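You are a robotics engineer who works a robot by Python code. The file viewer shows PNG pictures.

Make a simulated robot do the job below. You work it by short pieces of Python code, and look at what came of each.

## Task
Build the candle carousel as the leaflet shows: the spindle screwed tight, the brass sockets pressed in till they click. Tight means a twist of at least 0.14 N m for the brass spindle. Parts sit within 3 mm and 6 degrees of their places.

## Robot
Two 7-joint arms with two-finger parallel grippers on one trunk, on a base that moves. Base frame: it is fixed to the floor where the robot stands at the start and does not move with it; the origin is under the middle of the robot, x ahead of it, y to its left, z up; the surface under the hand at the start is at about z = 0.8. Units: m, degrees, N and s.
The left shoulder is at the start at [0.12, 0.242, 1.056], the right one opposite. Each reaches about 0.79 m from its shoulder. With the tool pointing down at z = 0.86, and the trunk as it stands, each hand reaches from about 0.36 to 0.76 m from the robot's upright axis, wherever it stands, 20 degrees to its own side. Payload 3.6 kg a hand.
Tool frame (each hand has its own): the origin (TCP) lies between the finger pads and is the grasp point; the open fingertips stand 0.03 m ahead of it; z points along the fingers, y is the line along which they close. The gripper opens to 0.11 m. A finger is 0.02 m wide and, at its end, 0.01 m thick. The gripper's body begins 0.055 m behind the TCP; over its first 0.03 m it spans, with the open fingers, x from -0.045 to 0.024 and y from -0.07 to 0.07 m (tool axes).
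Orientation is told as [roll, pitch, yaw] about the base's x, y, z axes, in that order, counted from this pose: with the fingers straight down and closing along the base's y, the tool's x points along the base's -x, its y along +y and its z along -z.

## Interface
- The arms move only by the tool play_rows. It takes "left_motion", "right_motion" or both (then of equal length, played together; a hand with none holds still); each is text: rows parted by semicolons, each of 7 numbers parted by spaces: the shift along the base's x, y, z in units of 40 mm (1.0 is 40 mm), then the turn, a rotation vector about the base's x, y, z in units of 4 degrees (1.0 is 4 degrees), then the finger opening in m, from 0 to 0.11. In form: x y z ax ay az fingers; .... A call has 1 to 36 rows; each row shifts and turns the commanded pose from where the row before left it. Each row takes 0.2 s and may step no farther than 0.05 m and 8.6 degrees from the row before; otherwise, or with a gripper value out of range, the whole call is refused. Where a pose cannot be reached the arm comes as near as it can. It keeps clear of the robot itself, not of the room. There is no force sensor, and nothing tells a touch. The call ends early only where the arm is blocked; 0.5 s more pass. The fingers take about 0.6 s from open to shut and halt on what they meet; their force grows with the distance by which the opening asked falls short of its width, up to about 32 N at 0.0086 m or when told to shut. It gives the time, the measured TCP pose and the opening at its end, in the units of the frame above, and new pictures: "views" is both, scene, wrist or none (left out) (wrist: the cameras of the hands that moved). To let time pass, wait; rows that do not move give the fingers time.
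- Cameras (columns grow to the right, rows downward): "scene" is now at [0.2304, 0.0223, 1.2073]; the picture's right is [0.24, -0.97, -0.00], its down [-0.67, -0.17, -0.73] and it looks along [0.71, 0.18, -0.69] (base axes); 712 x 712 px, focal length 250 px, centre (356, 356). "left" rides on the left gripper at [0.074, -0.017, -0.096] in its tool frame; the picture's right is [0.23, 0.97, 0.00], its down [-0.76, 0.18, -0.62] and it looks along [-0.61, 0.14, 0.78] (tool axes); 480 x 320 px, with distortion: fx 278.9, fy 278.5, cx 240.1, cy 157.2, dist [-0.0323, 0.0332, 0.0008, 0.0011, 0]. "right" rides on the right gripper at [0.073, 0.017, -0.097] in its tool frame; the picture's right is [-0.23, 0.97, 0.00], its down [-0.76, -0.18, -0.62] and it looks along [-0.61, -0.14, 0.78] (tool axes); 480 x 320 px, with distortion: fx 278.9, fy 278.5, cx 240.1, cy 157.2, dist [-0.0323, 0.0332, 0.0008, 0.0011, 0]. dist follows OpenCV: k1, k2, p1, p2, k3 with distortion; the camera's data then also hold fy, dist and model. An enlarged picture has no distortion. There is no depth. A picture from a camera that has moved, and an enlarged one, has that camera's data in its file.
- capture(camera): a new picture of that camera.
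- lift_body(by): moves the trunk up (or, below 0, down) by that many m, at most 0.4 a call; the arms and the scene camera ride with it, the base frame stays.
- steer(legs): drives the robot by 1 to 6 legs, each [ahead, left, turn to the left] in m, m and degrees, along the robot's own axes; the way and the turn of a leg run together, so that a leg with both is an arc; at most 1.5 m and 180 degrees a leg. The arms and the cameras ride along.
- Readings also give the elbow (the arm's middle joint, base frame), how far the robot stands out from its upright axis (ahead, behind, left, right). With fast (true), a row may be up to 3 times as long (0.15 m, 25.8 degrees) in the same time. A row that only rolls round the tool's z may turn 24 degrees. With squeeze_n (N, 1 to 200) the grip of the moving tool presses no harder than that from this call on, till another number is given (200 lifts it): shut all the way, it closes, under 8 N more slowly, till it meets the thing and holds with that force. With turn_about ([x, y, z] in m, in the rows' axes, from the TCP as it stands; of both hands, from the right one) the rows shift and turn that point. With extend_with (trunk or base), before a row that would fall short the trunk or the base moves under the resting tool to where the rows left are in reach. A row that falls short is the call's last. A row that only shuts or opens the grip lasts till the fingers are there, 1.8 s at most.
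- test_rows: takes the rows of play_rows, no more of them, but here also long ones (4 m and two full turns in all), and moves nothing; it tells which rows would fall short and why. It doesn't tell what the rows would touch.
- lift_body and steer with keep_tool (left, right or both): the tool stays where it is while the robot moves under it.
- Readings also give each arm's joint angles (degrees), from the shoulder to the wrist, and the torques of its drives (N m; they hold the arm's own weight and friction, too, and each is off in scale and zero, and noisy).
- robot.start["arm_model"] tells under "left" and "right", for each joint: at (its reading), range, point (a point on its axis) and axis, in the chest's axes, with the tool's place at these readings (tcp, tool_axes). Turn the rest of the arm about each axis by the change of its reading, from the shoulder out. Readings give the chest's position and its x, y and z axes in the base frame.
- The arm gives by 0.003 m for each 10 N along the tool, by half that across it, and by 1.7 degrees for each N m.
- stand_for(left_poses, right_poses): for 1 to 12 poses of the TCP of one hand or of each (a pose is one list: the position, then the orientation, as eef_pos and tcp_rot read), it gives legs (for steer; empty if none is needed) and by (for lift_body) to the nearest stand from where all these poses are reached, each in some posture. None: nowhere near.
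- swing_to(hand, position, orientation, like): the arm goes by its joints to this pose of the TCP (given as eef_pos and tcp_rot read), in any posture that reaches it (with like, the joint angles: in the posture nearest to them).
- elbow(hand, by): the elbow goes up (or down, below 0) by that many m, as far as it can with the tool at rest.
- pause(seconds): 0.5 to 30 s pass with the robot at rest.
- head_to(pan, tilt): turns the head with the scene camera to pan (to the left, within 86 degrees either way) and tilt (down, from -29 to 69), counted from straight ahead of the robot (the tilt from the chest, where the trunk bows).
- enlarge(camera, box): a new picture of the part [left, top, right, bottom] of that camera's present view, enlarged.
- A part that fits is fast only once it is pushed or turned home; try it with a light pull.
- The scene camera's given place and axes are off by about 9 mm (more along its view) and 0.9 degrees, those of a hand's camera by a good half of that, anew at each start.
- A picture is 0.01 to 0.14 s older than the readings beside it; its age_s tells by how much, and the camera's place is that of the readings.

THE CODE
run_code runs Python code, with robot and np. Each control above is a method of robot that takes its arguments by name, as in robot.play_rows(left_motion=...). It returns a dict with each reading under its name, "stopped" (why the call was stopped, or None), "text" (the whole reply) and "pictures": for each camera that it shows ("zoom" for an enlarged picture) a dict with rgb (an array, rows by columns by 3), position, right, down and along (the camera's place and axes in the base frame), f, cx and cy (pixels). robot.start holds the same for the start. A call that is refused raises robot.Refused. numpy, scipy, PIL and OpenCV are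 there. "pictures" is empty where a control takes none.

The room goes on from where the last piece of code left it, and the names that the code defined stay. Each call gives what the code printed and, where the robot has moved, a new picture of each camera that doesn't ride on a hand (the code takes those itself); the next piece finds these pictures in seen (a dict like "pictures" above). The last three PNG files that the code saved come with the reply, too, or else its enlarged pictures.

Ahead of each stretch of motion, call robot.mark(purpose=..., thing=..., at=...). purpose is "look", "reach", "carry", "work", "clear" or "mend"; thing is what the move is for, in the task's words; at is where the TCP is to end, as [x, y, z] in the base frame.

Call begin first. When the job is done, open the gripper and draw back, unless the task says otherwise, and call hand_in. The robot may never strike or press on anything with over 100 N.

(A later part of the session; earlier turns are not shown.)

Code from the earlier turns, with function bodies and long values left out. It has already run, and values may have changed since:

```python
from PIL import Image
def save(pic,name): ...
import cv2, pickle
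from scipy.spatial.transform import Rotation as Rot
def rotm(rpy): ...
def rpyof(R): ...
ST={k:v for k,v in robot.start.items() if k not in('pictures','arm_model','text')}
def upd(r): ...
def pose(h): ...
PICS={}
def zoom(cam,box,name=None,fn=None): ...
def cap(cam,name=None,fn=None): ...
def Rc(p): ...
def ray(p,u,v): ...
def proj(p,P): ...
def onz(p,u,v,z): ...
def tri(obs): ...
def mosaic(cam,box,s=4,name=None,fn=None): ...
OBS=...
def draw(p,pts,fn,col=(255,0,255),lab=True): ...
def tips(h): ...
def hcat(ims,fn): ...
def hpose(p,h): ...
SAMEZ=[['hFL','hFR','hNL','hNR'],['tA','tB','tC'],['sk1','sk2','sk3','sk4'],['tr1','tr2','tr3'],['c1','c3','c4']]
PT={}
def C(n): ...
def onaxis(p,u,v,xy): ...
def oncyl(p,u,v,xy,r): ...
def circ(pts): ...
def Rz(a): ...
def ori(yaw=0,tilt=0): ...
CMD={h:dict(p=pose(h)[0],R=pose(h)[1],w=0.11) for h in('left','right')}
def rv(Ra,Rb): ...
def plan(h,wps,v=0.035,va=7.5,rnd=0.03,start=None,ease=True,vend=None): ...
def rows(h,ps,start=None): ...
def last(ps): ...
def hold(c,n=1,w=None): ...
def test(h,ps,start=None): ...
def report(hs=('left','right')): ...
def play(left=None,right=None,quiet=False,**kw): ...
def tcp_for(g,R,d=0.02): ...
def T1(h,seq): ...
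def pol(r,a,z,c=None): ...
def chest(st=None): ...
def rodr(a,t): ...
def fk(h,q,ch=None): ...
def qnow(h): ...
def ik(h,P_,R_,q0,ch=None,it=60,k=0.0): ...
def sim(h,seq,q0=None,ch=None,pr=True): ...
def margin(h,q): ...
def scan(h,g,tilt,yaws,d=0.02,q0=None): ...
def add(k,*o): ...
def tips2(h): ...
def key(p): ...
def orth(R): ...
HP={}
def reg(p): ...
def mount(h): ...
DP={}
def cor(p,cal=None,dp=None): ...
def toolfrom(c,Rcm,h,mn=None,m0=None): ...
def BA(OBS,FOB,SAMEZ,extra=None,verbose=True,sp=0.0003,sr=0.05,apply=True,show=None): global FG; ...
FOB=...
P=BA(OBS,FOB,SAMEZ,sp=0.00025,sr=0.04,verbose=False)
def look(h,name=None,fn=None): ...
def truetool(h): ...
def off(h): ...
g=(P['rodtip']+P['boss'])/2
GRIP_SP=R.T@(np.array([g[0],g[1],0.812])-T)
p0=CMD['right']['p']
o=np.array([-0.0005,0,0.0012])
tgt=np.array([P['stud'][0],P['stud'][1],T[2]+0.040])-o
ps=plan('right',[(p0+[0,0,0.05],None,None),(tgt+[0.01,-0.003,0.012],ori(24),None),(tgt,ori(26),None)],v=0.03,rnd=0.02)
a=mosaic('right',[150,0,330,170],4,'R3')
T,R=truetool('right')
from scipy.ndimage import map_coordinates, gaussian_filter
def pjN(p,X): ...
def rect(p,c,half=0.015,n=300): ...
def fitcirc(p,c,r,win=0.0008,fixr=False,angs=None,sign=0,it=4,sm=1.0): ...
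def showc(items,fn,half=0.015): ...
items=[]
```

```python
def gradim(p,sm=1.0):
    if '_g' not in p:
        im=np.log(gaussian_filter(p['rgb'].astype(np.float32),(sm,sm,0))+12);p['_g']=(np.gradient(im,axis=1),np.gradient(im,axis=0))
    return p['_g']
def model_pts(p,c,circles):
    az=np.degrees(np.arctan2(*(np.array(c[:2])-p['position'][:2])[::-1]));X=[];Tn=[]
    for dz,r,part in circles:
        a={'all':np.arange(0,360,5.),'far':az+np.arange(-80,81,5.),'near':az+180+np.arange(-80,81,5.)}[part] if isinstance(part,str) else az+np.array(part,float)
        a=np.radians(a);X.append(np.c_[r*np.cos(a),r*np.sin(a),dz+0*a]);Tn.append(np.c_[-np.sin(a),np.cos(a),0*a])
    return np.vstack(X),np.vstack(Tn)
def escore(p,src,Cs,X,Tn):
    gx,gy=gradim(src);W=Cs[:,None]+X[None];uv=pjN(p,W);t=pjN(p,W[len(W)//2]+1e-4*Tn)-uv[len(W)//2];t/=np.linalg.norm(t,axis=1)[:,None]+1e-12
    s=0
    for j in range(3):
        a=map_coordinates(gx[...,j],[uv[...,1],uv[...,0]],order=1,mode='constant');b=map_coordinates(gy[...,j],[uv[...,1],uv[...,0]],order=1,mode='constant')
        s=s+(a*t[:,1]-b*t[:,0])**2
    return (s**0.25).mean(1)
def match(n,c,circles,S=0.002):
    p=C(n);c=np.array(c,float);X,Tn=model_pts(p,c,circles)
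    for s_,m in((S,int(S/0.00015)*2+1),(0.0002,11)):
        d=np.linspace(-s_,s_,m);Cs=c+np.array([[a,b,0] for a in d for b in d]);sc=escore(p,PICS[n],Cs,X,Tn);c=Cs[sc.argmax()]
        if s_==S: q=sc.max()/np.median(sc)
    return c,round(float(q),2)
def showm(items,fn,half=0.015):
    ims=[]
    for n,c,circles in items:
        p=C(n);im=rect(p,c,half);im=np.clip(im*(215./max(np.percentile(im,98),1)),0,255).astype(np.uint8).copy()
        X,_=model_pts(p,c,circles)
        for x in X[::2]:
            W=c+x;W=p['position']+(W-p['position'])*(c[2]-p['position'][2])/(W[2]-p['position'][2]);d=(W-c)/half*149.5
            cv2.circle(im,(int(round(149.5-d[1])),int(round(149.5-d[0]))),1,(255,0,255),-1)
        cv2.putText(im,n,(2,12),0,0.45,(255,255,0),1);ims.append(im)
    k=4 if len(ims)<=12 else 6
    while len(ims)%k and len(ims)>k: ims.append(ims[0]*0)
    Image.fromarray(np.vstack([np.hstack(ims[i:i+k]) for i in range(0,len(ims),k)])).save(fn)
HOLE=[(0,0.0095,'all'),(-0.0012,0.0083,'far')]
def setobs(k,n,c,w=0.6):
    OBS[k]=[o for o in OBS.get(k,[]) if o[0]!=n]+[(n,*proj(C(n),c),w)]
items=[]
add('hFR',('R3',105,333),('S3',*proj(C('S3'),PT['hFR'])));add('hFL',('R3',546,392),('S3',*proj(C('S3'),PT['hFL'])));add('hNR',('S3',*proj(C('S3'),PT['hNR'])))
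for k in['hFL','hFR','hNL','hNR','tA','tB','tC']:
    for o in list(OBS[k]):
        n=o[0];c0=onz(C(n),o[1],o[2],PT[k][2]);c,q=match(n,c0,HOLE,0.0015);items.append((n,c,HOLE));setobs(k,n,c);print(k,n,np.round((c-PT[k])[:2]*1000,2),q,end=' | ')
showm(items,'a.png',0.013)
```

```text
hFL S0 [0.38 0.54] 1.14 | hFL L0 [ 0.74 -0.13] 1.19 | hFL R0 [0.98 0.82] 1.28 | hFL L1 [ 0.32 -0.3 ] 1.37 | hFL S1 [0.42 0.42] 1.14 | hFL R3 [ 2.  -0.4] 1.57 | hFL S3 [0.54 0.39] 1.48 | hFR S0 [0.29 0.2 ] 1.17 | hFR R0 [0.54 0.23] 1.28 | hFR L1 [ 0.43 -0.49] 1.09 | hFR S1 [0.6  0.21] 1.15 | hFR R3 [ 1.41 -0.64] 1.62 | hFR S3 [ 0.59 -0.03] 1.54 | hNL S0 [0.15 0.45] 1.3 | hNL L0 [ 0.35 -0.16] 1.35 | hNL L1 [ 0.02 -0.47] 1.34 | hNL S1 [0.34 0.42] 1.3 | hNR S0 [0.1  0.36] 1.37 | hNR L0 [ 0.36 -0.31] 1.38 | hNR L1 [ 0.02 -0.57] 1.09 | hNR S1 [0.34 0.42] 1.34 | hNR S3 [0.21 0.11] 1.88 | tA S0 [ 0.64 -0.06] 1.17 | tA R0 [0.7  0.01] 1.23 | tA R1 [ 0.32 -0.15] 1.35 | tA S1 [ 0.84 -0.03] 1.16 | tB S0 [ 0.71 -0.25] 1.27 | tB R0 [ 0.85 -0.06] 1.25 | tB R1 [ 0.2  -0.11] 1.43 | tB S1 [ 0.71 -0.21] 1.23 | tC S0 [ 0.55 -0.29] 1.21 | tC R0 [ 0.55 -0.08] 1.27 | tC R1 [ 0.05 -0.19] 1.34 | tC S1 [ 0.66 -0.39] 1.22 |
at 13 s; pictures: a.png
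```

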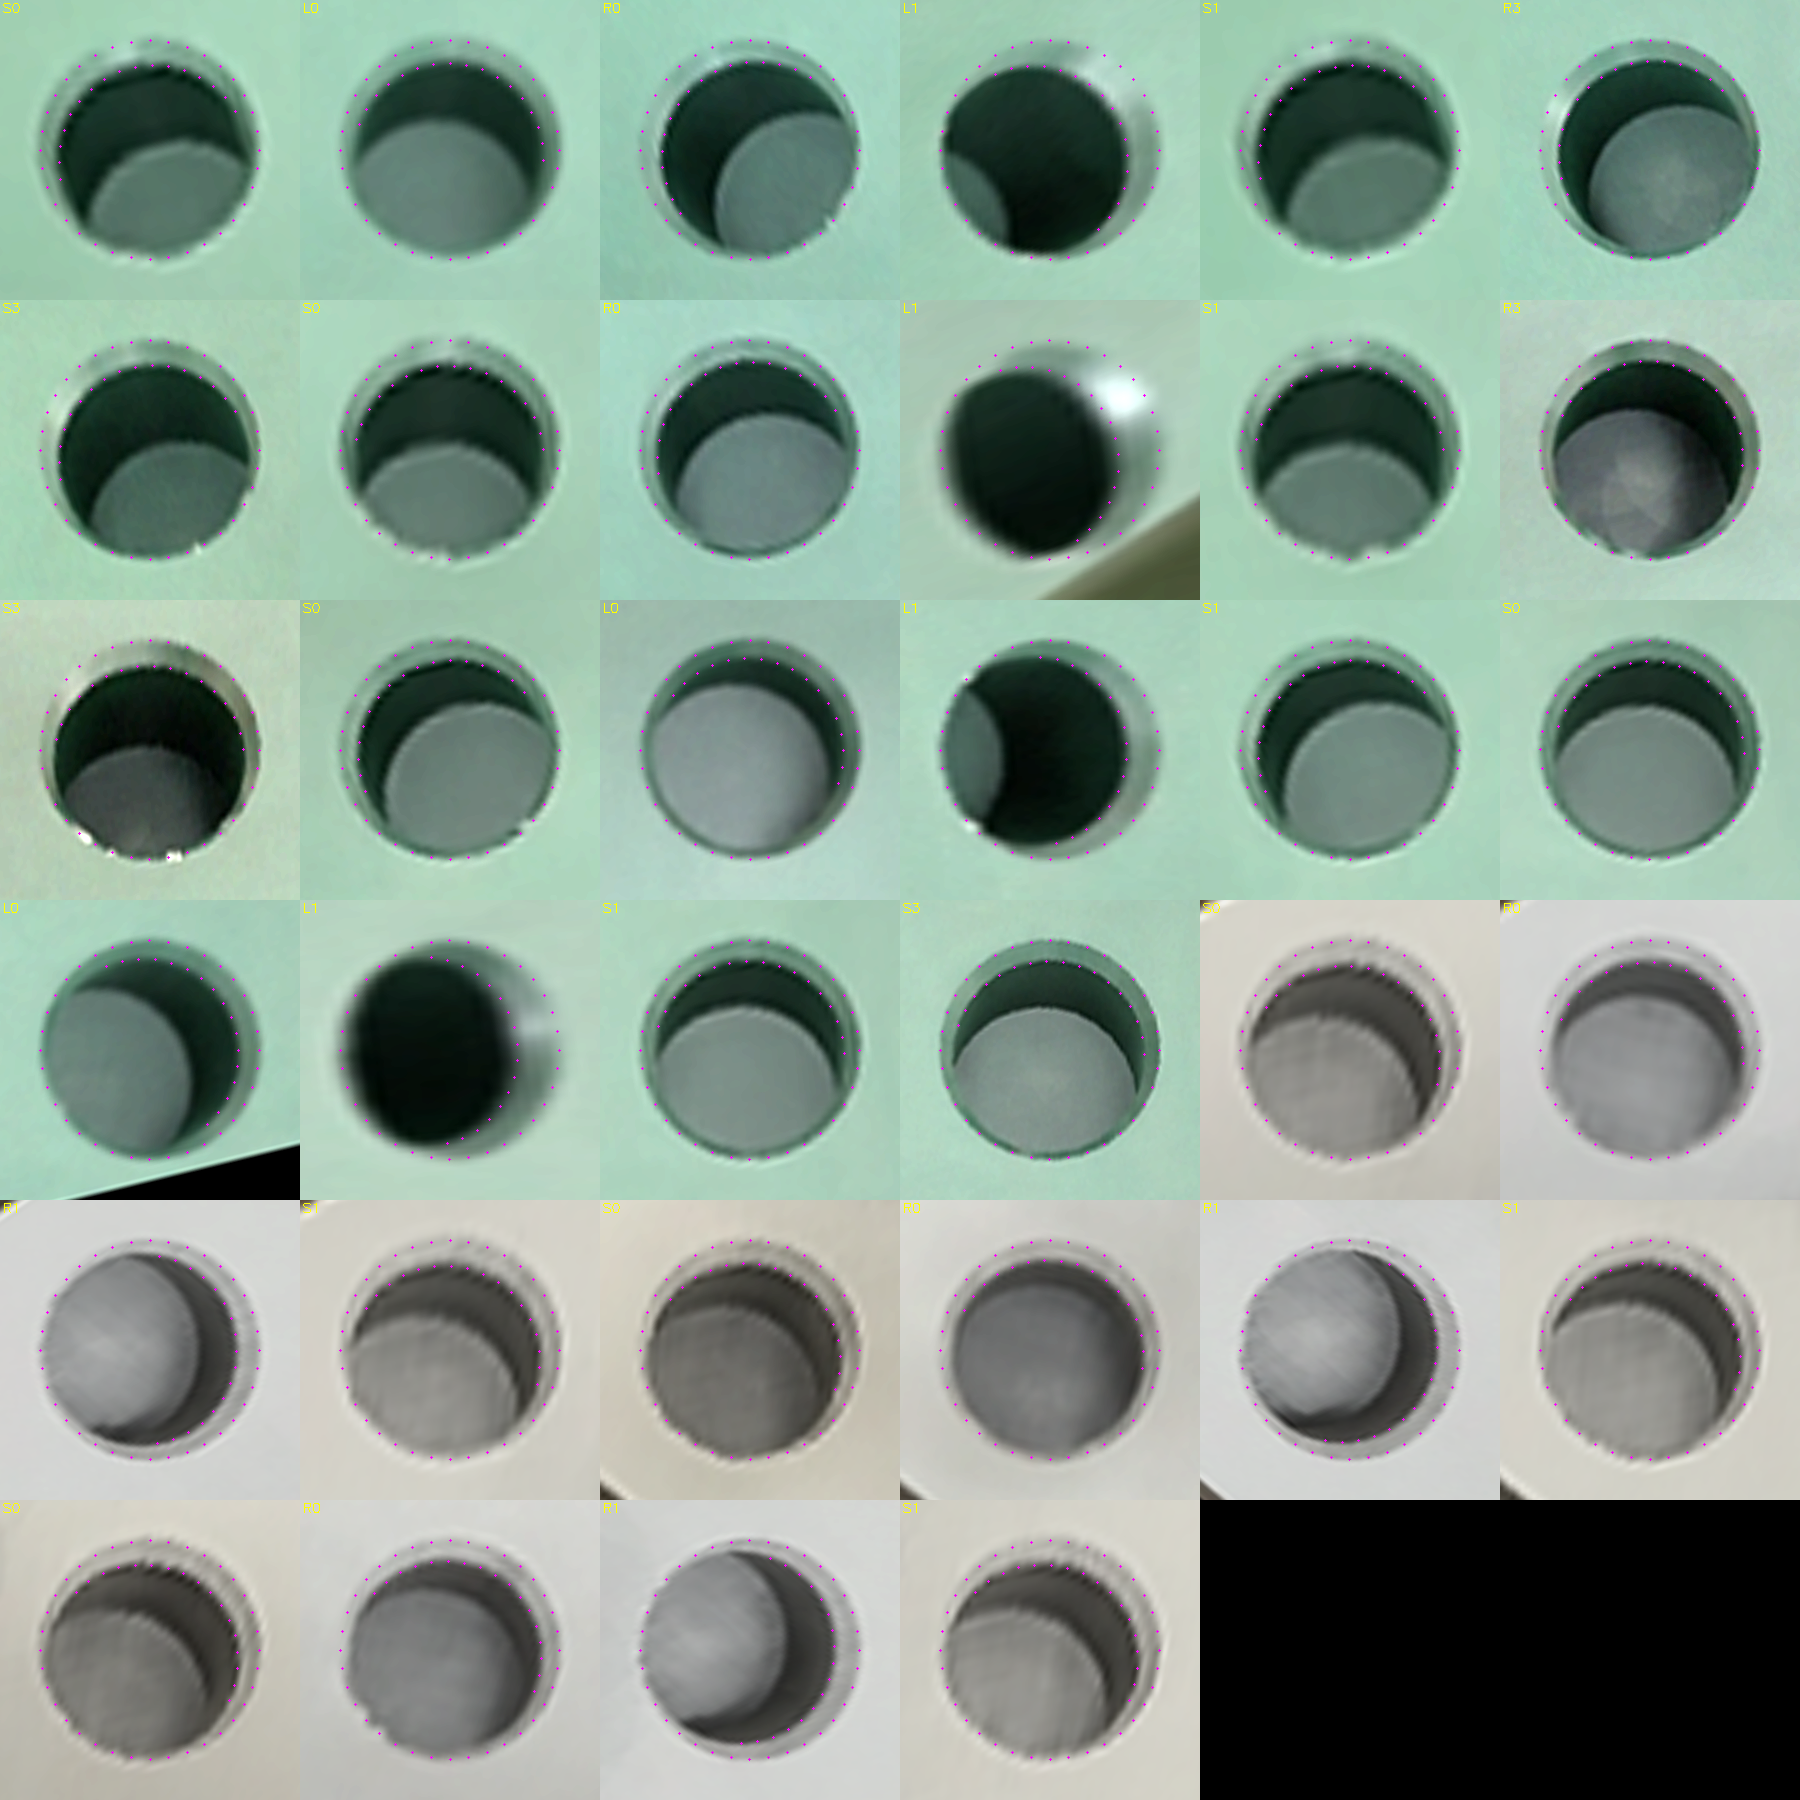

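```python
def ccen(n,uv,z):
    p=C(n);c,r=circ([onz(p,u,v,z) for u,v in uv]);print(n,'r',round(r,5));return np.r_[c,z]
vR3=[(344,110),(375,110),(402,125),(419,154),(418,187),(402,215),(376,230),(345,229),(317,213),(301,183),(301,151),(317,124)]
vS=[(329,535),(375,535),(413,517),(437,484),(435,446),(410,412),(372,396),(329,395),(289,412),(266,447),(265,484),(289,517)]
setobs('boss3','R3',ccen('R3',vR3,0.869),1);setobs('boss3','Sg4',ccen('Sg4',vS,0.869),1.5)
setobs('boss','R2',ccen('R2',[(263,72),(295,71),(323,86),(339,116),(338,149),(322,177),(238,175),(223,145),(223,115),(237,86)],0.828),1)
add('captip',('R2',440,35));add('c1',('R2',58,530))
FOB+=[('R3','right',1,-1,316,408),('R3','right',1,1,369,398),('R2','right',1,-1,196,377),('R2','right',1,1,329,349)]
def extra(P):
    c=np.mean([P[k] for k in('hFL','hFR','hNR','hNL')],0)
    return np.r_[(P['stud']-c)[:2]/0.00005,(P['hFL']+P['hNR']-P['hFR']-P['hNL'])[:2]/0.0001,(P['rodtip']-P['boss'])[:2]/0.0002]
P=BA(OBS,FOB,SAMEZ,extra,sp=0.0004,sr=0.06)
print((P['boss3']-P['stud'])*1000,off('right'))
```

```text
R3 r 0.01376
Sg4 r 0.01396
R2 r 0.01379
cost 58.5 n 344 fg [-0.3276  0.9035 -0.1461]
scene [-6.976  -3.988  -0.3801] [ 0.4655 -0.936  -0.1527] sd [0.66 0.74 0.64] [0.09 0.09 0.07]
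left [0.7813 6.2856 0.3768] [-0.2989  0.5263 -0.161 ] sd [0.44 0.6  0.58] [0.08 0.08 0.07]
right [-1.1641  0.1986 -1.1404] [-0.1396  0.5186 -0.2797] sd [0.35 0.5  0.56] [0.09 0.08 0.07]
('left', 0.0) [-0.44  0.11  0.14] [-0.   -0.01 -0.03]
('left', 8.1) [ 0.36 -0.3  -0.18] [0.01 0.01 0.01]
('right', 0.0) [-0.18  0.3  -0.15] [-0.13 -0.02  0.07]
('right', 8.1) [-0.09 -0.12  0.16] [ 0.03 -0.02 -0.01]
('right', 9.7) [-0.02 -0.19 -0.17] [ 0.04 -0.   -0.03]
('right', 12.9) [ 0.26 -0.24 -0.34] [ 0.04  0.05 -0.02]
('scene', 0.0) [-0.01 -0.05 -0.08] [-0.   -0.01 -0.02]
('scene', 8.1) [ 0.06  0.03 -0.06] [ 0.01 -0.   -0.  ]
('scene', 12.9) [-0.08  0.01  0.14] [0.   0.   0.02]
mn left [-0.1  -0.36 -0.07] [ 0.01 -0.02 -0.03]
mn right [-0.01 -0.16 -0.31] [ 0.   -0.    0.01]
hFL [0.5254 0.1437 0.8315] [0.4 0.4 0.8] []
hFR [0.5365 0.0142 0.8314] [0.4 0.4 0.8] []
hNL [0.3957 0.1326 0.8314] [0.3 0.4 0.8] []
hNR [0.4068 0.0031 0.8315] [0.4 0.4 0.8] []
stud [0.4661 0.0734 0.8435] [0.3 0.4 0.9] [('S0', [0.06, 0.54]), ('R0', [0.46, 0.44]), ('S1', [-0.17, 0.5])]
tA [ 0.5476 -0.112   0.823 ] [0.5 0.5 0.8] []
tB [ 0.4804 -0.1071  0.8231] [0.5 0.5 0.8] []
tC [ 0.5097 -0.1678  0.823 ] [0.5 0.6 0.8] []
tH [ 0.5126 -0.1291  0.8418] [0.5 0.6 0.9] []
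sk1 [0.4964 0.2778 0.8412] [0.6 0.6 0.8] [('S0', [-0.72, 0.44])]
sk2 [0.4324 0.2335 0.8412] [0.4 0.4 0.8] [('L0', [-0.49, 0.79])]
sk3 [0.4423 0.3308 0.8412] [0.6 0.6 0.8] []
sk4 [0.3919 0.4056 0.8412] [0.6 0.7 0.8] []
tr1 [0.3789 0.2176 0.8771] [0.4 0.4 0.7] [('L0', [-0.24, -0.61])]
tr2 [0.3572 0.2576 0.8771] [0.4 0.4 0.7] []
tr3 [ 0.395  -0.1751  0.8771] [0.5 0.6 0.7] []
captip [0.6119 0.0771 0.8617] [0.5 0.4 0.8] [('S0', [0.85, -0.14]), ('L0', [0.29, 0.5]), ('S1', [0.21, -0.56])]
boss [0.6129 0.0361 0.8284] [0.5 0.4 0.9] []
c1 [ 0.6293 -0.0405  0.898 ] [0.5 0.5 0.8] [('S0', [0.87, -0.93]), ('S1', [0.45, -1.08])]
c3 [ 0.6375 -0.1304  0.898 ] [0.6 0.6 0.8] [('S0', [0.36, -1.26]), ('S1', [0.94, -0.84])]
c4 [ 0.6407 -0.1748  0.898 ] [0.7 0.7 0.8] [('R0', [-0.15, 0.5])]
peg [0.4883 0.2556 0.8238] [1.  0.7 1.8] []
rodtip [0.6128 0.0361 1.0113] [0.5 0.4 0.8] []
boss3 [0.466  0.0724 0.8695] [0.5 0.4 1.1] []
[(('left', 1, 1, 'Sf1'), [-0.82, 0.41]), (('left', -1, 1, 'Sf1'), [0.35, -0.16]), (('left', 1, -1, 'Sf1'), [0.27, 0.48]), (('right', -1, -1, 'Sf2'), [-0.63, -0.54]), (('right', 1, 1, 'Sf2'), [0.43, 0.15])]
[-0.132  -0.9906 25.9899] (array([ 0.    , -0.0014,  0.0006]), array([-0.0347,  0.2114, -0.146 ]))
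at 13 s; pictures: none, as the robot has not moved
```

```python
B=PT['stud'][:2].copy();ZB=PT['hFL'][2]
p0=CMD['right']['p'].copy();tgt=p0+[0.0001,0.0009,-0.016]
robot.mark(purpose='carry',thing='brass spindle',at=tgt.tolist())
ps=plan('right',[(p0+[0.0001,0.0009,-0.005],None,None),(tgt,None,None)],v=0.005,rnd=0.002)
r=play(right=ps);print(off('right'))
def bossz(n=None,fn='a.png',z0=0.85):
    p=zoom('scene',[339,385,399,445],'tmp');q=C('tmp');best=[]
    X,Tn=model_pts(q,[*B,z0],[(0,0.0135,'all')])
    zs=np.arange(0.842,0.872,0.0002);ds=np.arange(-0.003,0.003,0.0002);e=Rc(q)[:,0]
    Cs=np.array([[B[0]+e[0]*d,B[1]+e[1]*d,z] for z in zs for d in ds]);sc=escore(q,p,Cs,X,Tn);c=Cs[sc.argmax()]
    im=p['rgb'].copy()
    for x in X[::3]: cv2.circle(im,tuple(int(round(a)) for a in proj(q,c+x)),1,(255,0,255),-1)
    if fn: Image.fromarray(im).save(fn)
    if n: PICS[n]=p
    return c
print(bossz('Sb1'))
```

```text
right t 14.4 [0.4645 0.0725 1.0166] [-0.2, 0.2, 25.8] w 0.0054 err mm [-1.7 -1.7  0.5] deg [-0.27  0.09 -0.2 ] 
   q [133.4, -0.8, -94.3, 82.3, -97.4, 108.7, -158.8] tau [13.84, 2.41, 9.1, -3.2, 0.29, -0.33, 0.15]
(array([-0.0004, -0.0014,  0.    ]), array([-0.176, -0.033, -0.312]))
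[0.4661 0.0734 0.8532]
at 14 s; pictures: scene, a.png
```

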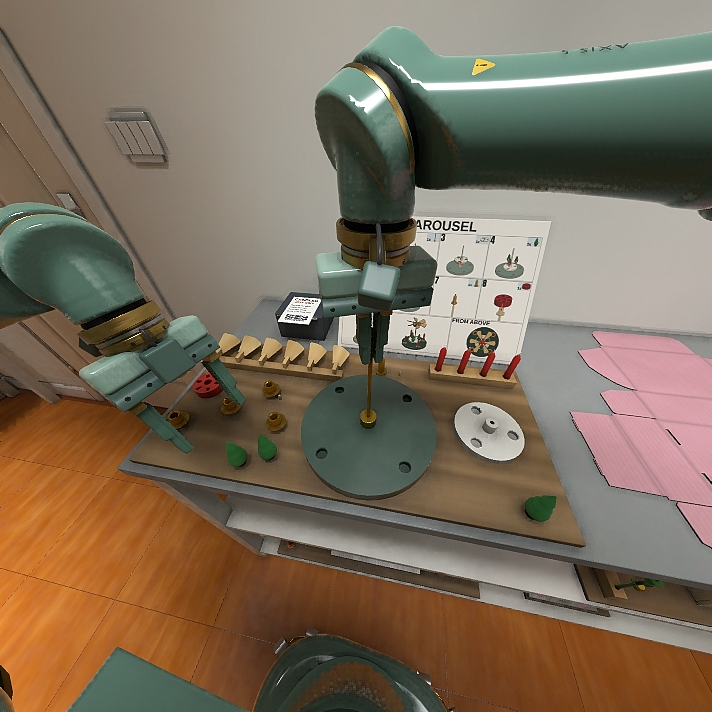

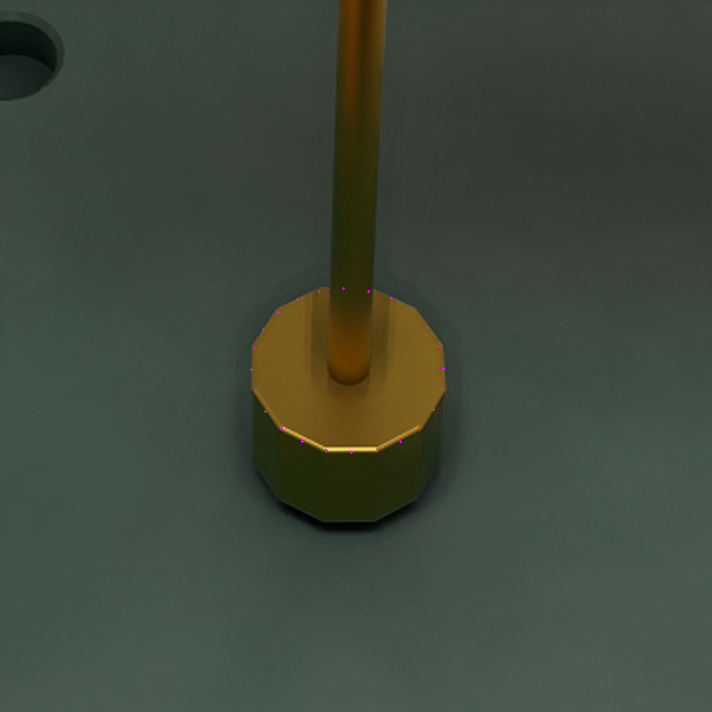

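```python
def roll(h,deg,dz=0,step=20,w=None,start=None):
    c=start or CMD[h];n=max(1,int(np.ceil(abs(deg)/step))+(1 if abs(deg)>2*step else 0));sp=np.ones(n)
    if n>3: sp[0]=.5;sp[-1]=.5
    f=np.cumsum(sp)/sp.sum()
    return [(c['p']+np.array([0,0,dz*a]),Rz(deg*a)@c['R'],c['w'] if w is None else w) for a in f]
robot.mark(purpose='work',thing='brass spindle',at=(CMD['right']['p']-[0,0,0.003]).tolist())
c=CMD['right'];ps=[(c['p']+[0.0003,0.0004,-0.002],c['R'],0.0)]
ps2=roll('right',-120,-0.0008,start=last(ps))
try: r=play(right=ps+ps2)
except robot.Refused as e:
    print('refused',e);r=play(right=ps+roll('right',-120,0,start=last(ps)))
print(off('right'));print(bossz('Sb2'))
```

```text
right t 16.4 [0.4666 0.0753 1.0169] [0.2, 0.1, -93.7] w 0.0054 err mm [0.1 0.7 3.6] deg [ 0.09 -0.21  0.3 ] 
   q [129.2, -0.7, -89.5, 82.2, -105.0, 114.0, -40.1] tau [12.02, 2.42, 7.18, -0.87, 0.62, 0.51, 0.14]
(array([0.0006, 0.0008, 0.0035]), array([ 0.0623, -0.1004,  0.2637]))
[0.4661 0.0734 0.8528]
at 16 s; pictures: scene, a.png
```

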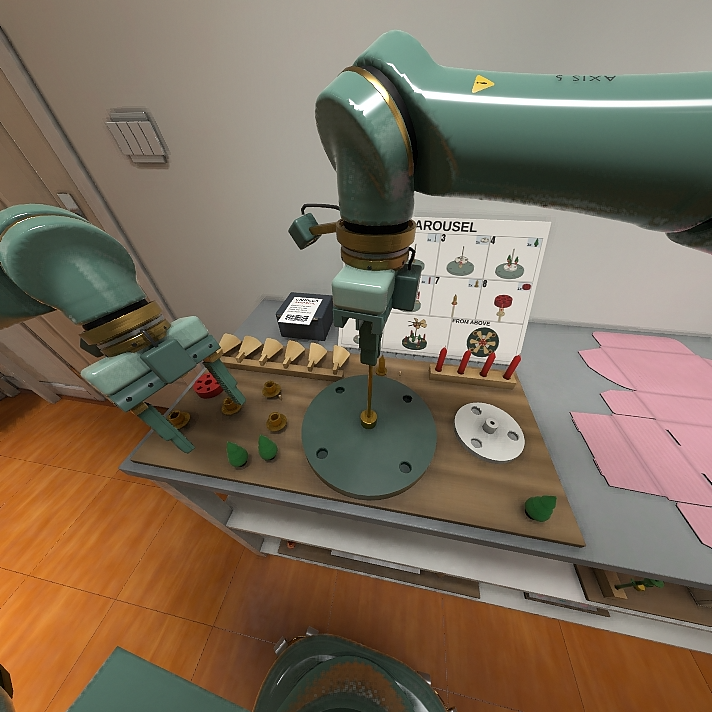

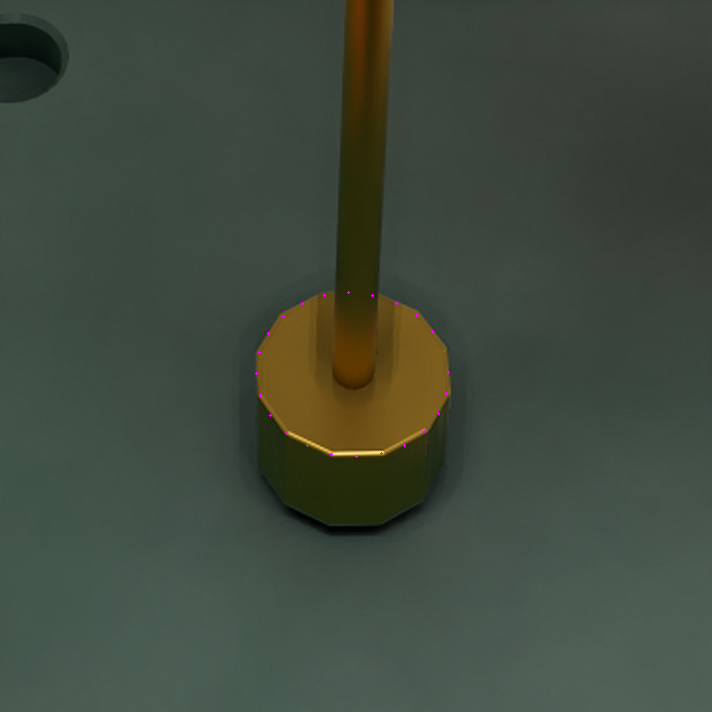

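```python
HK=['hFL','hFR','hNR','hNL']
def basefit(n,S=0.002,ks=HK,ref=None):
    ref=ref or PT
    cs={k:match(n,ref[k],HOLE,S) for k in ks};A=np.array([PT[k][:2]-B for k in ks]);Y=np.array([cs[k][0][:2] for k in ks])
    a=A-A.mean(0);y=Y-Y.mean(0);th=np.arctan2((a[:,0]*y[:,1]-a[:,1]*y[:,0]).sum(),(a*y).sum());Rm=Rz(np.degrees(th))[:2,:2]
    c=Y.mean(0)-Rm@A.mean(0);return c,np.degrees(th),np.abs(Y-(A@Rm.T+c)).max(),{k:cs[k][1] for k in ks}
def bossm(n,fn='a.png'):
    mosaic('scene',[310,372,428,490],6,n);c,th,e,q=basefit(n);p=C(n)
    X,Tn=model_pts(p,[*c,0.85],[(0,0.0135,'all')]);zs=np.arange(0.842,0.858,0.0001)
    sc=escore(p,PICS[n],np.array([[*c,z] for z in zs]),X,Tn);z=zs[gaussian_filter(sc,2).argmax()]
    # facet phase
    ph=np.arange(0,30,0.5);s=[]
    for a in ph:
        V=np.array([[0.0138*np.cos(t),0.0138*np.sin(t),0] for t in np.radians(a+30*np.arange(13))]);f=np.linspace(0.04,.96,10)
        X=np.vstack([V[i]+(V[i+1]-V[i])*f[:,None] for i in range(12)]);Tn=np.repeat((V[1:]-V[:-1])/0.007,10,0)
        s.append(escore(p,PICS[n],np.array([[*c,z]]),X,Tn)[0])
    a=ph[np.argmax(s)]
    print('base shift mm',np.round((c-B)*1000,2),'turn',round(th,2),'fit',round(e*1000,2),'| boss top above base mm',round((z-ZB)*1000,2),'facet',a)
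    if fn: save(PICS[n],fn)
    return c,th,z,a
bossm('Sb2m')
r=play(right=roll('right',-200));print(off('right'));bossm('Sb3');
```

```text
base shift mm [ 0.02 -0.01] turn 0.01 fit 0.06 | boss top above base mm 21.25 facet 0.5
right t 18.9 [0.4649 0.0731 1.0155] [-0.1, 0.0, 66.1] w 0.0054 err mm [-1.6 -1.5  2.2] deg [-0.04 -0.09  0.1 ] 
   q [115.5, -2.7, -73.0, 82.3, -134.8, 137.5, 149.4] tau [12.58, -2.19, 7.63, -0.28, 0.36, -0.05, 0.1]
(array([ 0.0002, -0.0021,  0.0033]), array([-0.1505, -0.0689,  0.0559]))
base shift mm [0.04 0.11] turn 0.01 fit 0.08 | boss top above base mm 20.75 facet 19.5
at 19 s; pictures: scene, a.png
```

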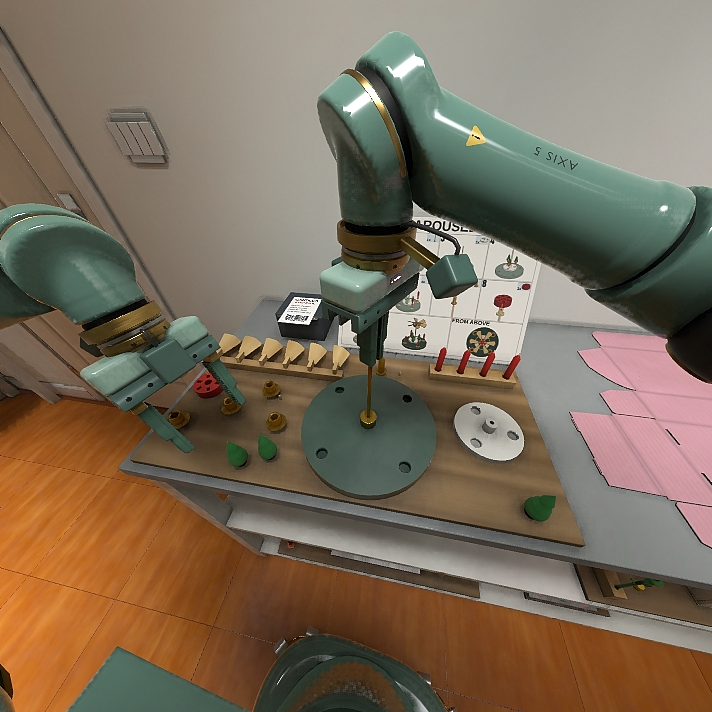

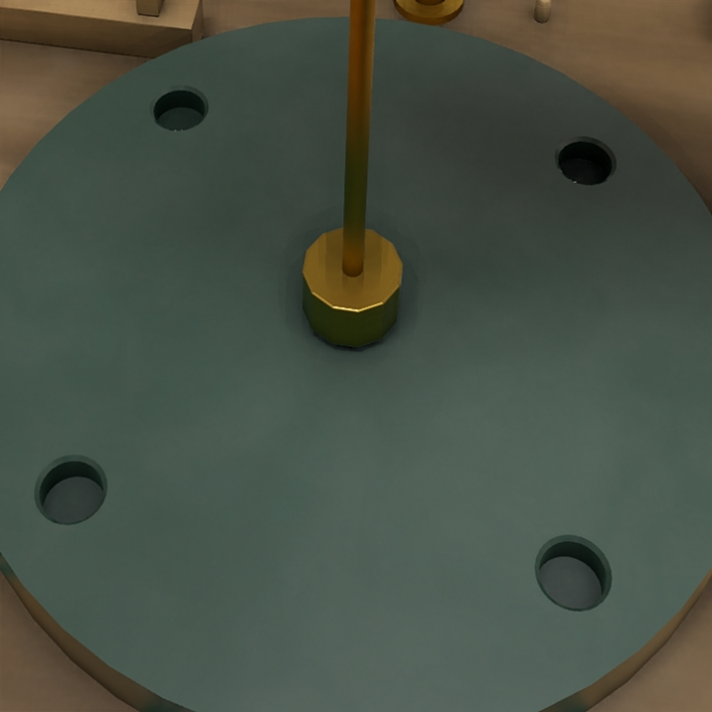

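```python
p=C('Sb1');print('boss height',0.8532-oncyl(p,350,521,B,0.0134)[2], oncyl(p,350,451,B,0.0134))
c=CMD['right'];ps=[(c['p'],c['R'],0.018)]
back=roll('right',322,0.002,step=23.5,start=last(ps))
back=[(p+np.array([-0.0002,-0.0005,0])*(i+1)/len(back),R,w) for i,(p,R,w) in enumerate(back)]
print(test('right',ps+back))
robot.mark(purpose='work',thing='brass spindle',at=back[-1][0].tolist())
r=play(right=ps+back);print(off('right'),truetool('right')[0]);bossm('Sb4');
a=mosaic('right',[170,10,330,170],4,'R4');T,R=truetool('right')
draw(cor(a),{'tcp':T,'tip':T+R@[0,0,0.03],'boss':[*B,ZB+0.0207],'r':[*B,T[2]]},'b.png');
```

```text
boss height 0.017756448827301208 [0.4531 0.0701 0.8534]
every row is in reach
right t 22.8 [0.4658 0.0749 1.0185] [0.1, -0.3, 28.3] w 0.0184 err mm [-0.5  0.8  3.2] deg [ 0.23 -0.22  0.3 ] 
   q [133.6, -0.8, -94.4, 82.5, -97.1, 108.1, -160.9] tau [12.23, 3.65, 6.6, -2.49, -0.15, -0.01, 0.13]
(array([-0.0014, -0.0004,  0.0025]), array([ 0.1525, -0.2003,  0.2071])) [0.4648 0.0738 1.0177]
base shift mm [-0.06  0.04] turn 0.01 fit 0.07 | boss top above base mm 20.75 facet 19.5
at 23 s; pictures: scene, a.png, b.png
```

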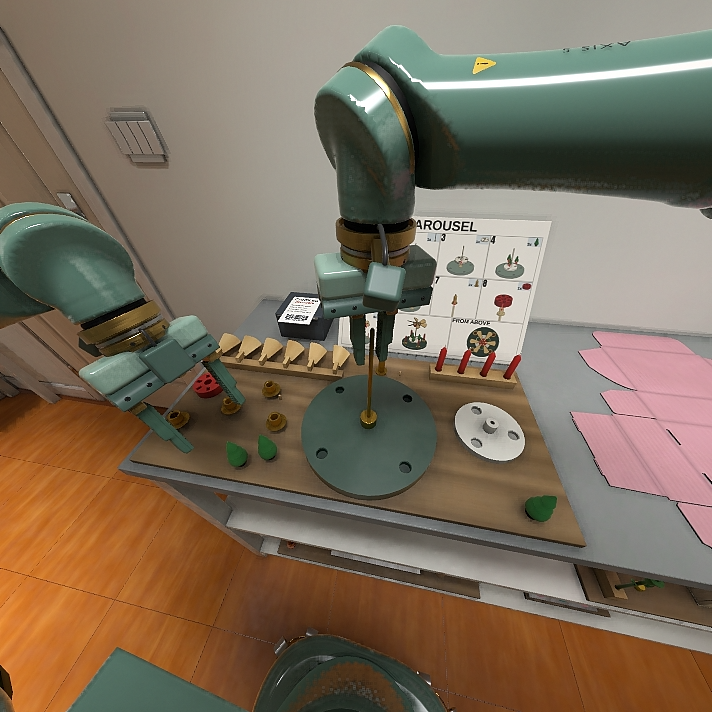

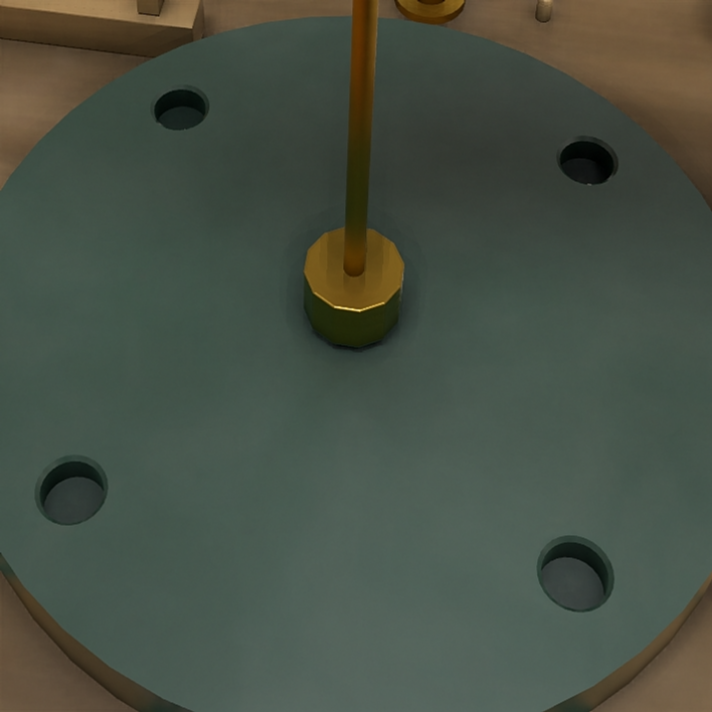

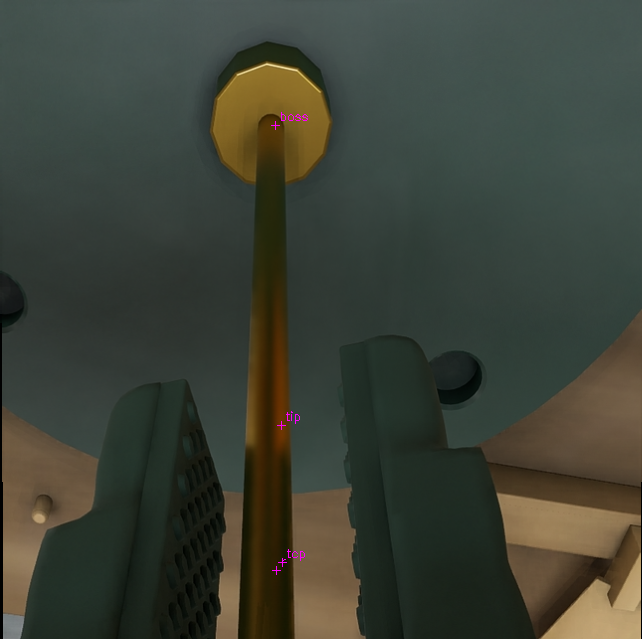

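```python
c=CMD['right'];p1=c['p']-0.0015*c['R'][:,1]
ps=[(p1,c['R'],0.012),(p1,c['R'],0.0)]
fw=roll('right',-325,-0.0012,step=22,start=last(ps));print(test('right',ps+fw))
robot.mark(purpose='work',thing='brass spindle',at=fw[-1][0].tolist())
r=play(right=ps+fw);print(off('right'),truetool('right')[0]);bossm('Sb5');
```

```text
every row is in reach
right t 27.1 [0.4671 0.0722 1.0155] [-0.1, 0.2, 62.7] w 0.0051 err mm [ 0.1 -0.6  1.4] deg [-0.22  0.   -0.3 ] 
   q [116.5, -2.7, -73.3, 82.3, -133.8, 137.2, 153.2] tau [12.41, -1.34, 7.46, -0.36, 0.2, 0.16, 0.15]
(array([-0.001 , -0.0007,  0.0028]), array([-0.2224,  0.0143, -0.4772])) [0.466  0.0721 1.0169]
base shift mm [-0.1  0.1] turn 0.01 fit 0.07 | boss top above base mm 19.85 facet 24.5
at 27 s; pictures: scene, a.png
```

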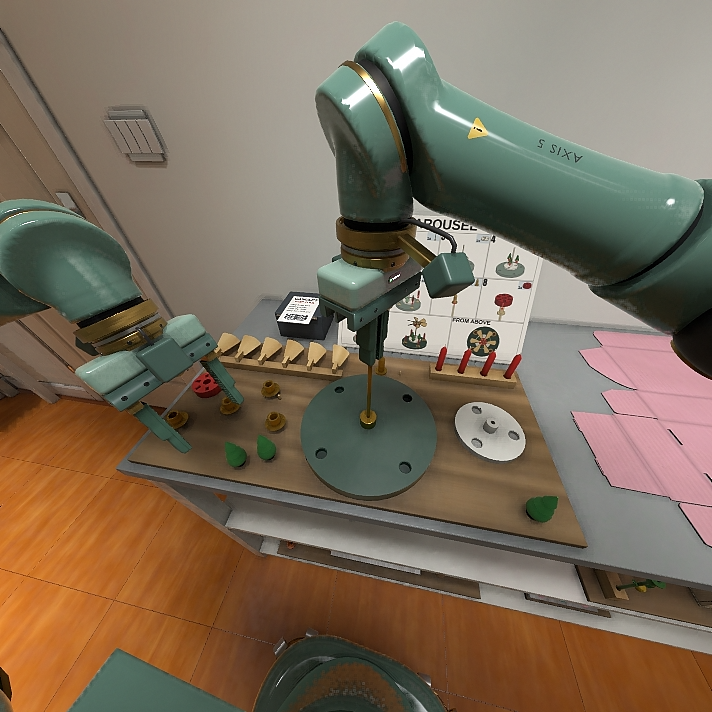

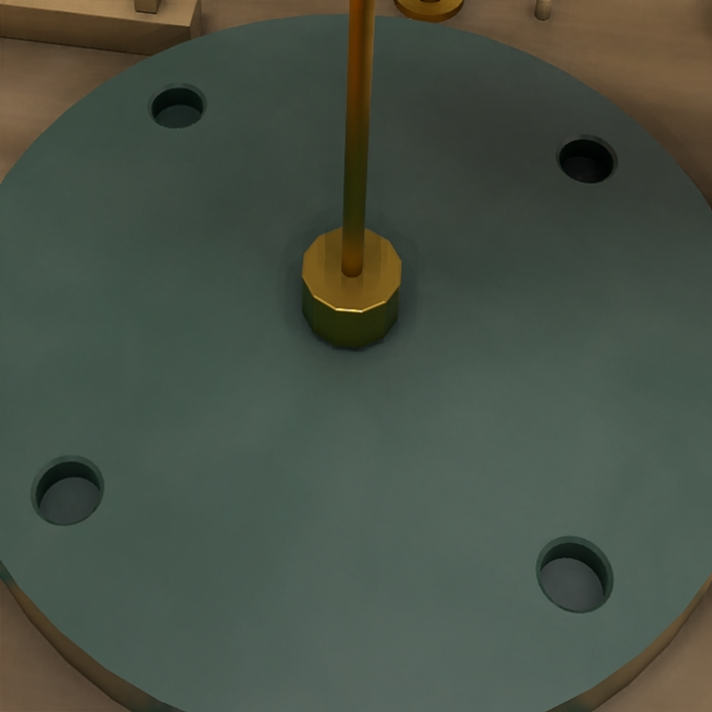

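```python
def stroke(deg=325,back=325,dz=-0.001,**kw):
    c=CMD['right'];a=[(c['p'],c['R'],0.018)];b=roll('right',back,0,step=23.5,start=last(a));b[-1]=(b[-1][0],b[-1][1],0.013)
    g_=[(b[-1][0],b[-1][1],0.0)];f=roll('right',-deg,dz,step=22,start=last(g_))
    robot.mark(purpose='work',thing='brass spindle',at=f[-1][0].tolist())
    r=play(right=a+b+g_+f,**kw);print(off('right'),truetool('right')[0])
stroke();bossm('Sb6');
```

```text
right t 34.9 [0.4649 0.072  1.0136] [0.0, 0.3, 62.9] w 0.0052 err mm [-2.1 -0.8  0.5] deg [-0.27  0.14 -0.1 ] 
   q [117.3, -2.4, -74.4, 82.5, -131.5, 135.5, 154.0] tau [12.58, 0.0, 7.6, -0.2, 0.19, 0.0, 0.1]
(array([-0.0003, -0.0008,  0.0011]), array([-0.3205,  0.1091, -0.0884])) [0.4666 0.072  1.0141]
base shift mm [-0.01  0.03] turn 0.01 fit 0.08 | boss top above base mm 18.95 facet 0.5
at 35 s; pictures: scene, a.png
```

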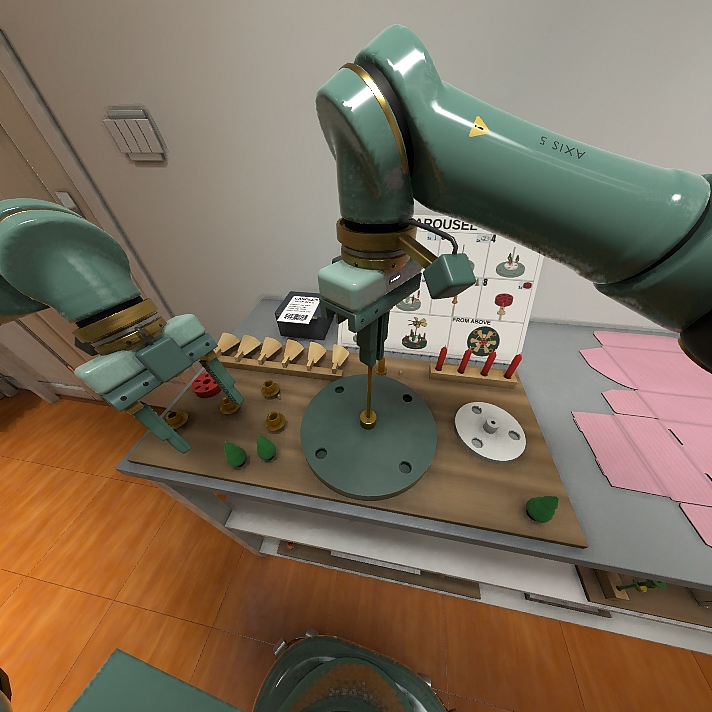

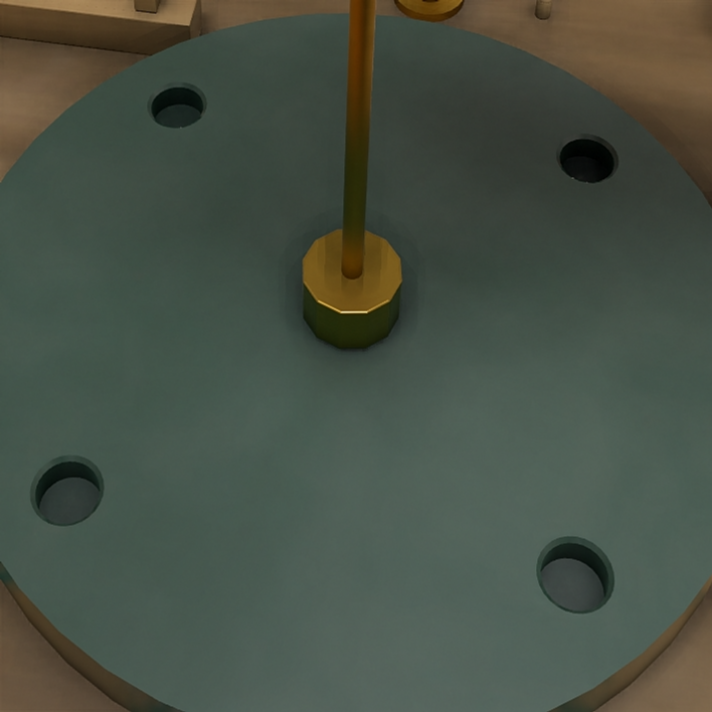

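```python
stroke(deg=240,dz=-0.0007);bossm('Sb7',None);zoom('scene',[350,400,390,440],'Sb7z','a.png');
```

```text
right t 42.1 [0.4662 0.0718 1.0125] [-0.1, 0.0, 147.7] w 0.0052 err mm [-0.8 -1.   0.1] deg [ 0.08 -0.05 -0.3 ] 
   q [123.1, -0.9, -82.7, 82.6, -116.6, 122.6, 75.6] tau [12.46, -0.14, 8.0, 0.03, 1.06, 0.54, 0.08]
(array([ 0.002 , -0.0005,  0.0009]), array([-0.0044, -0.0753, -0.2618])) [0.4689 0.0723 1.0133]
base shift mm [-0.15  0.03] turn 0.01 fit 0.08 | boss top above base mm 18.25 facet 0.5
at 42 s; pictures: scene, a.png
```

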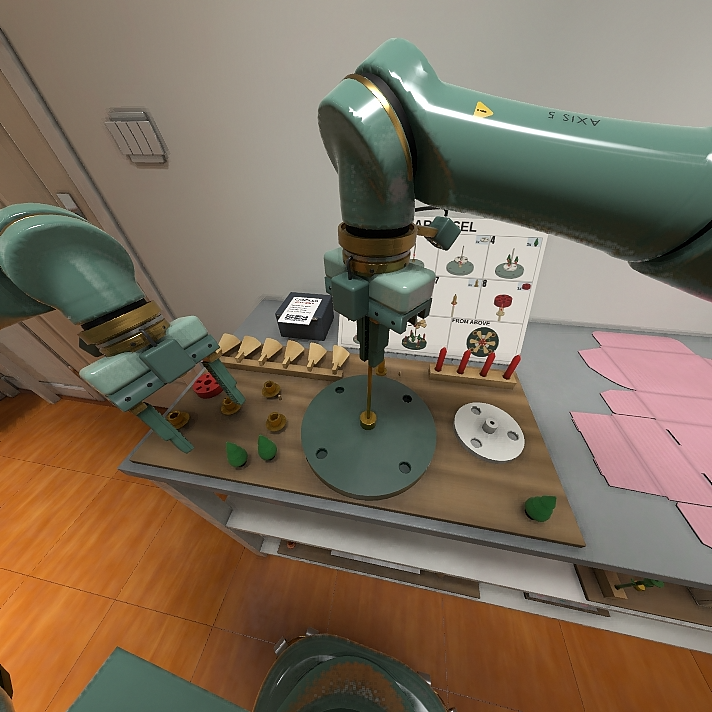

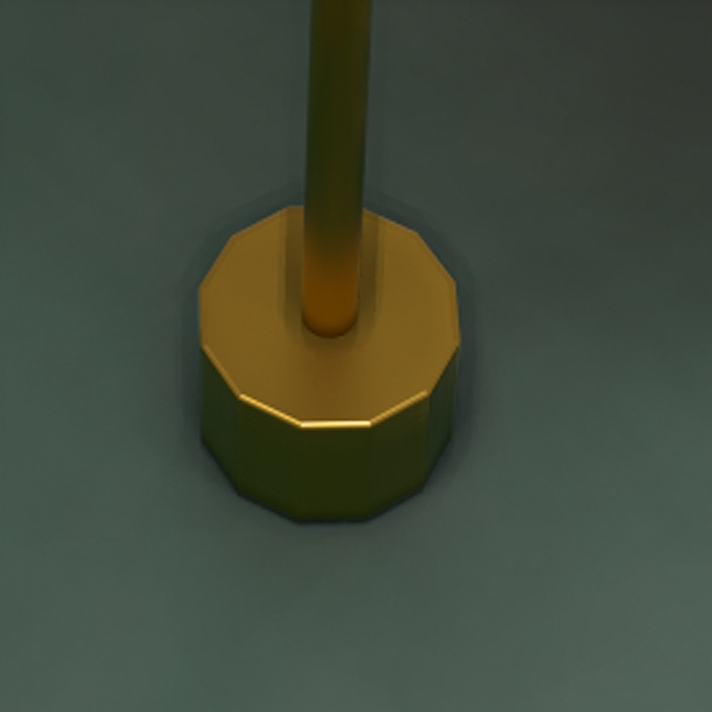

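```python
r=play(right=roll('right',-82,-0.0002,step=14));print(off('right'));bossm('Sb8',None);zoom('scene',[350,400,390,440],'Sb8z','a.png');
```

```text
right t 43.8 [0.465  0.0722 1.0136] [0.0, 0.1, 65.6] w 0.0052 err mm [-2.  -0.6  1.4] deg [-0.09  0.04 -0.4 ] 
   q [117.4, -2.2, -75.2, 82.6, -130.2, 134.0, 152.3] tau [12.76, -1.11, 7.91, -0.33, 0.2, -0.11, 0.13]
(array([-0.0014, -0.0007,  0.0015]), array([-0.1883,  0.0226, -0.383 ]))
base shift mm [-0.22  0.  ] turn 0.0 fit 0.04 | boss top above base mm 18.15 facet 11.0
at 44 s; pictures: scene, a.png
```

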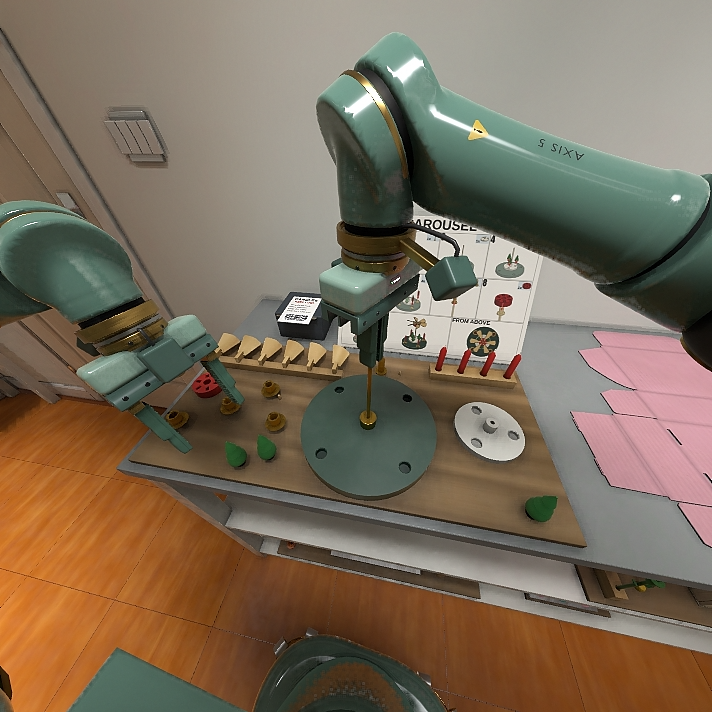

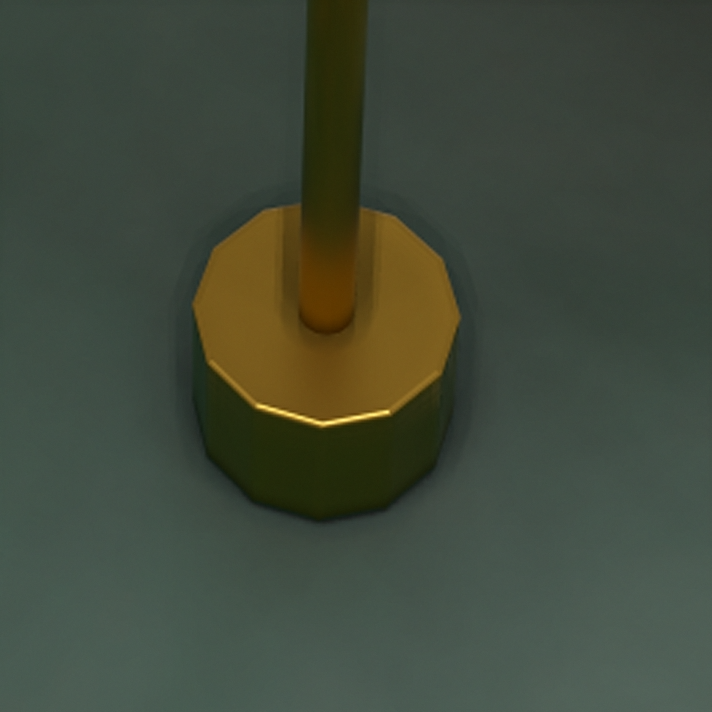

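```python
r=play(right=roll('right',-12,0,step=6));print(off('right'));bossm('Sb9',None);zoom('scene',[350,400,390,440],'Sb9z','a.png');
```

```text
right t 44.5 [0.4649 0.0723 1.0135] [0.0, 0.3, 53.7] w 0.0052 err mm [-2.1 -0.5  1.3] deg [-0.24  0.18 -0.3 ] 
   q [116.4, -2.4, -74.1, 82.6, -132.5, 135.8, 163.1] tau [12.61, -0.64, 7.37, -0.92, -0.27, -0.17, 0.14]
(array([-0.0014, -0.0007,  0.0009]), array([-0.234 ,  0.105 , -0.3614]))
base shift mm [-0.1   0.03] turn 0.02 fit 0.07 | boss top above base mm 18.05 facet 29.5
at 44 s; pictures: scene, a.png
```

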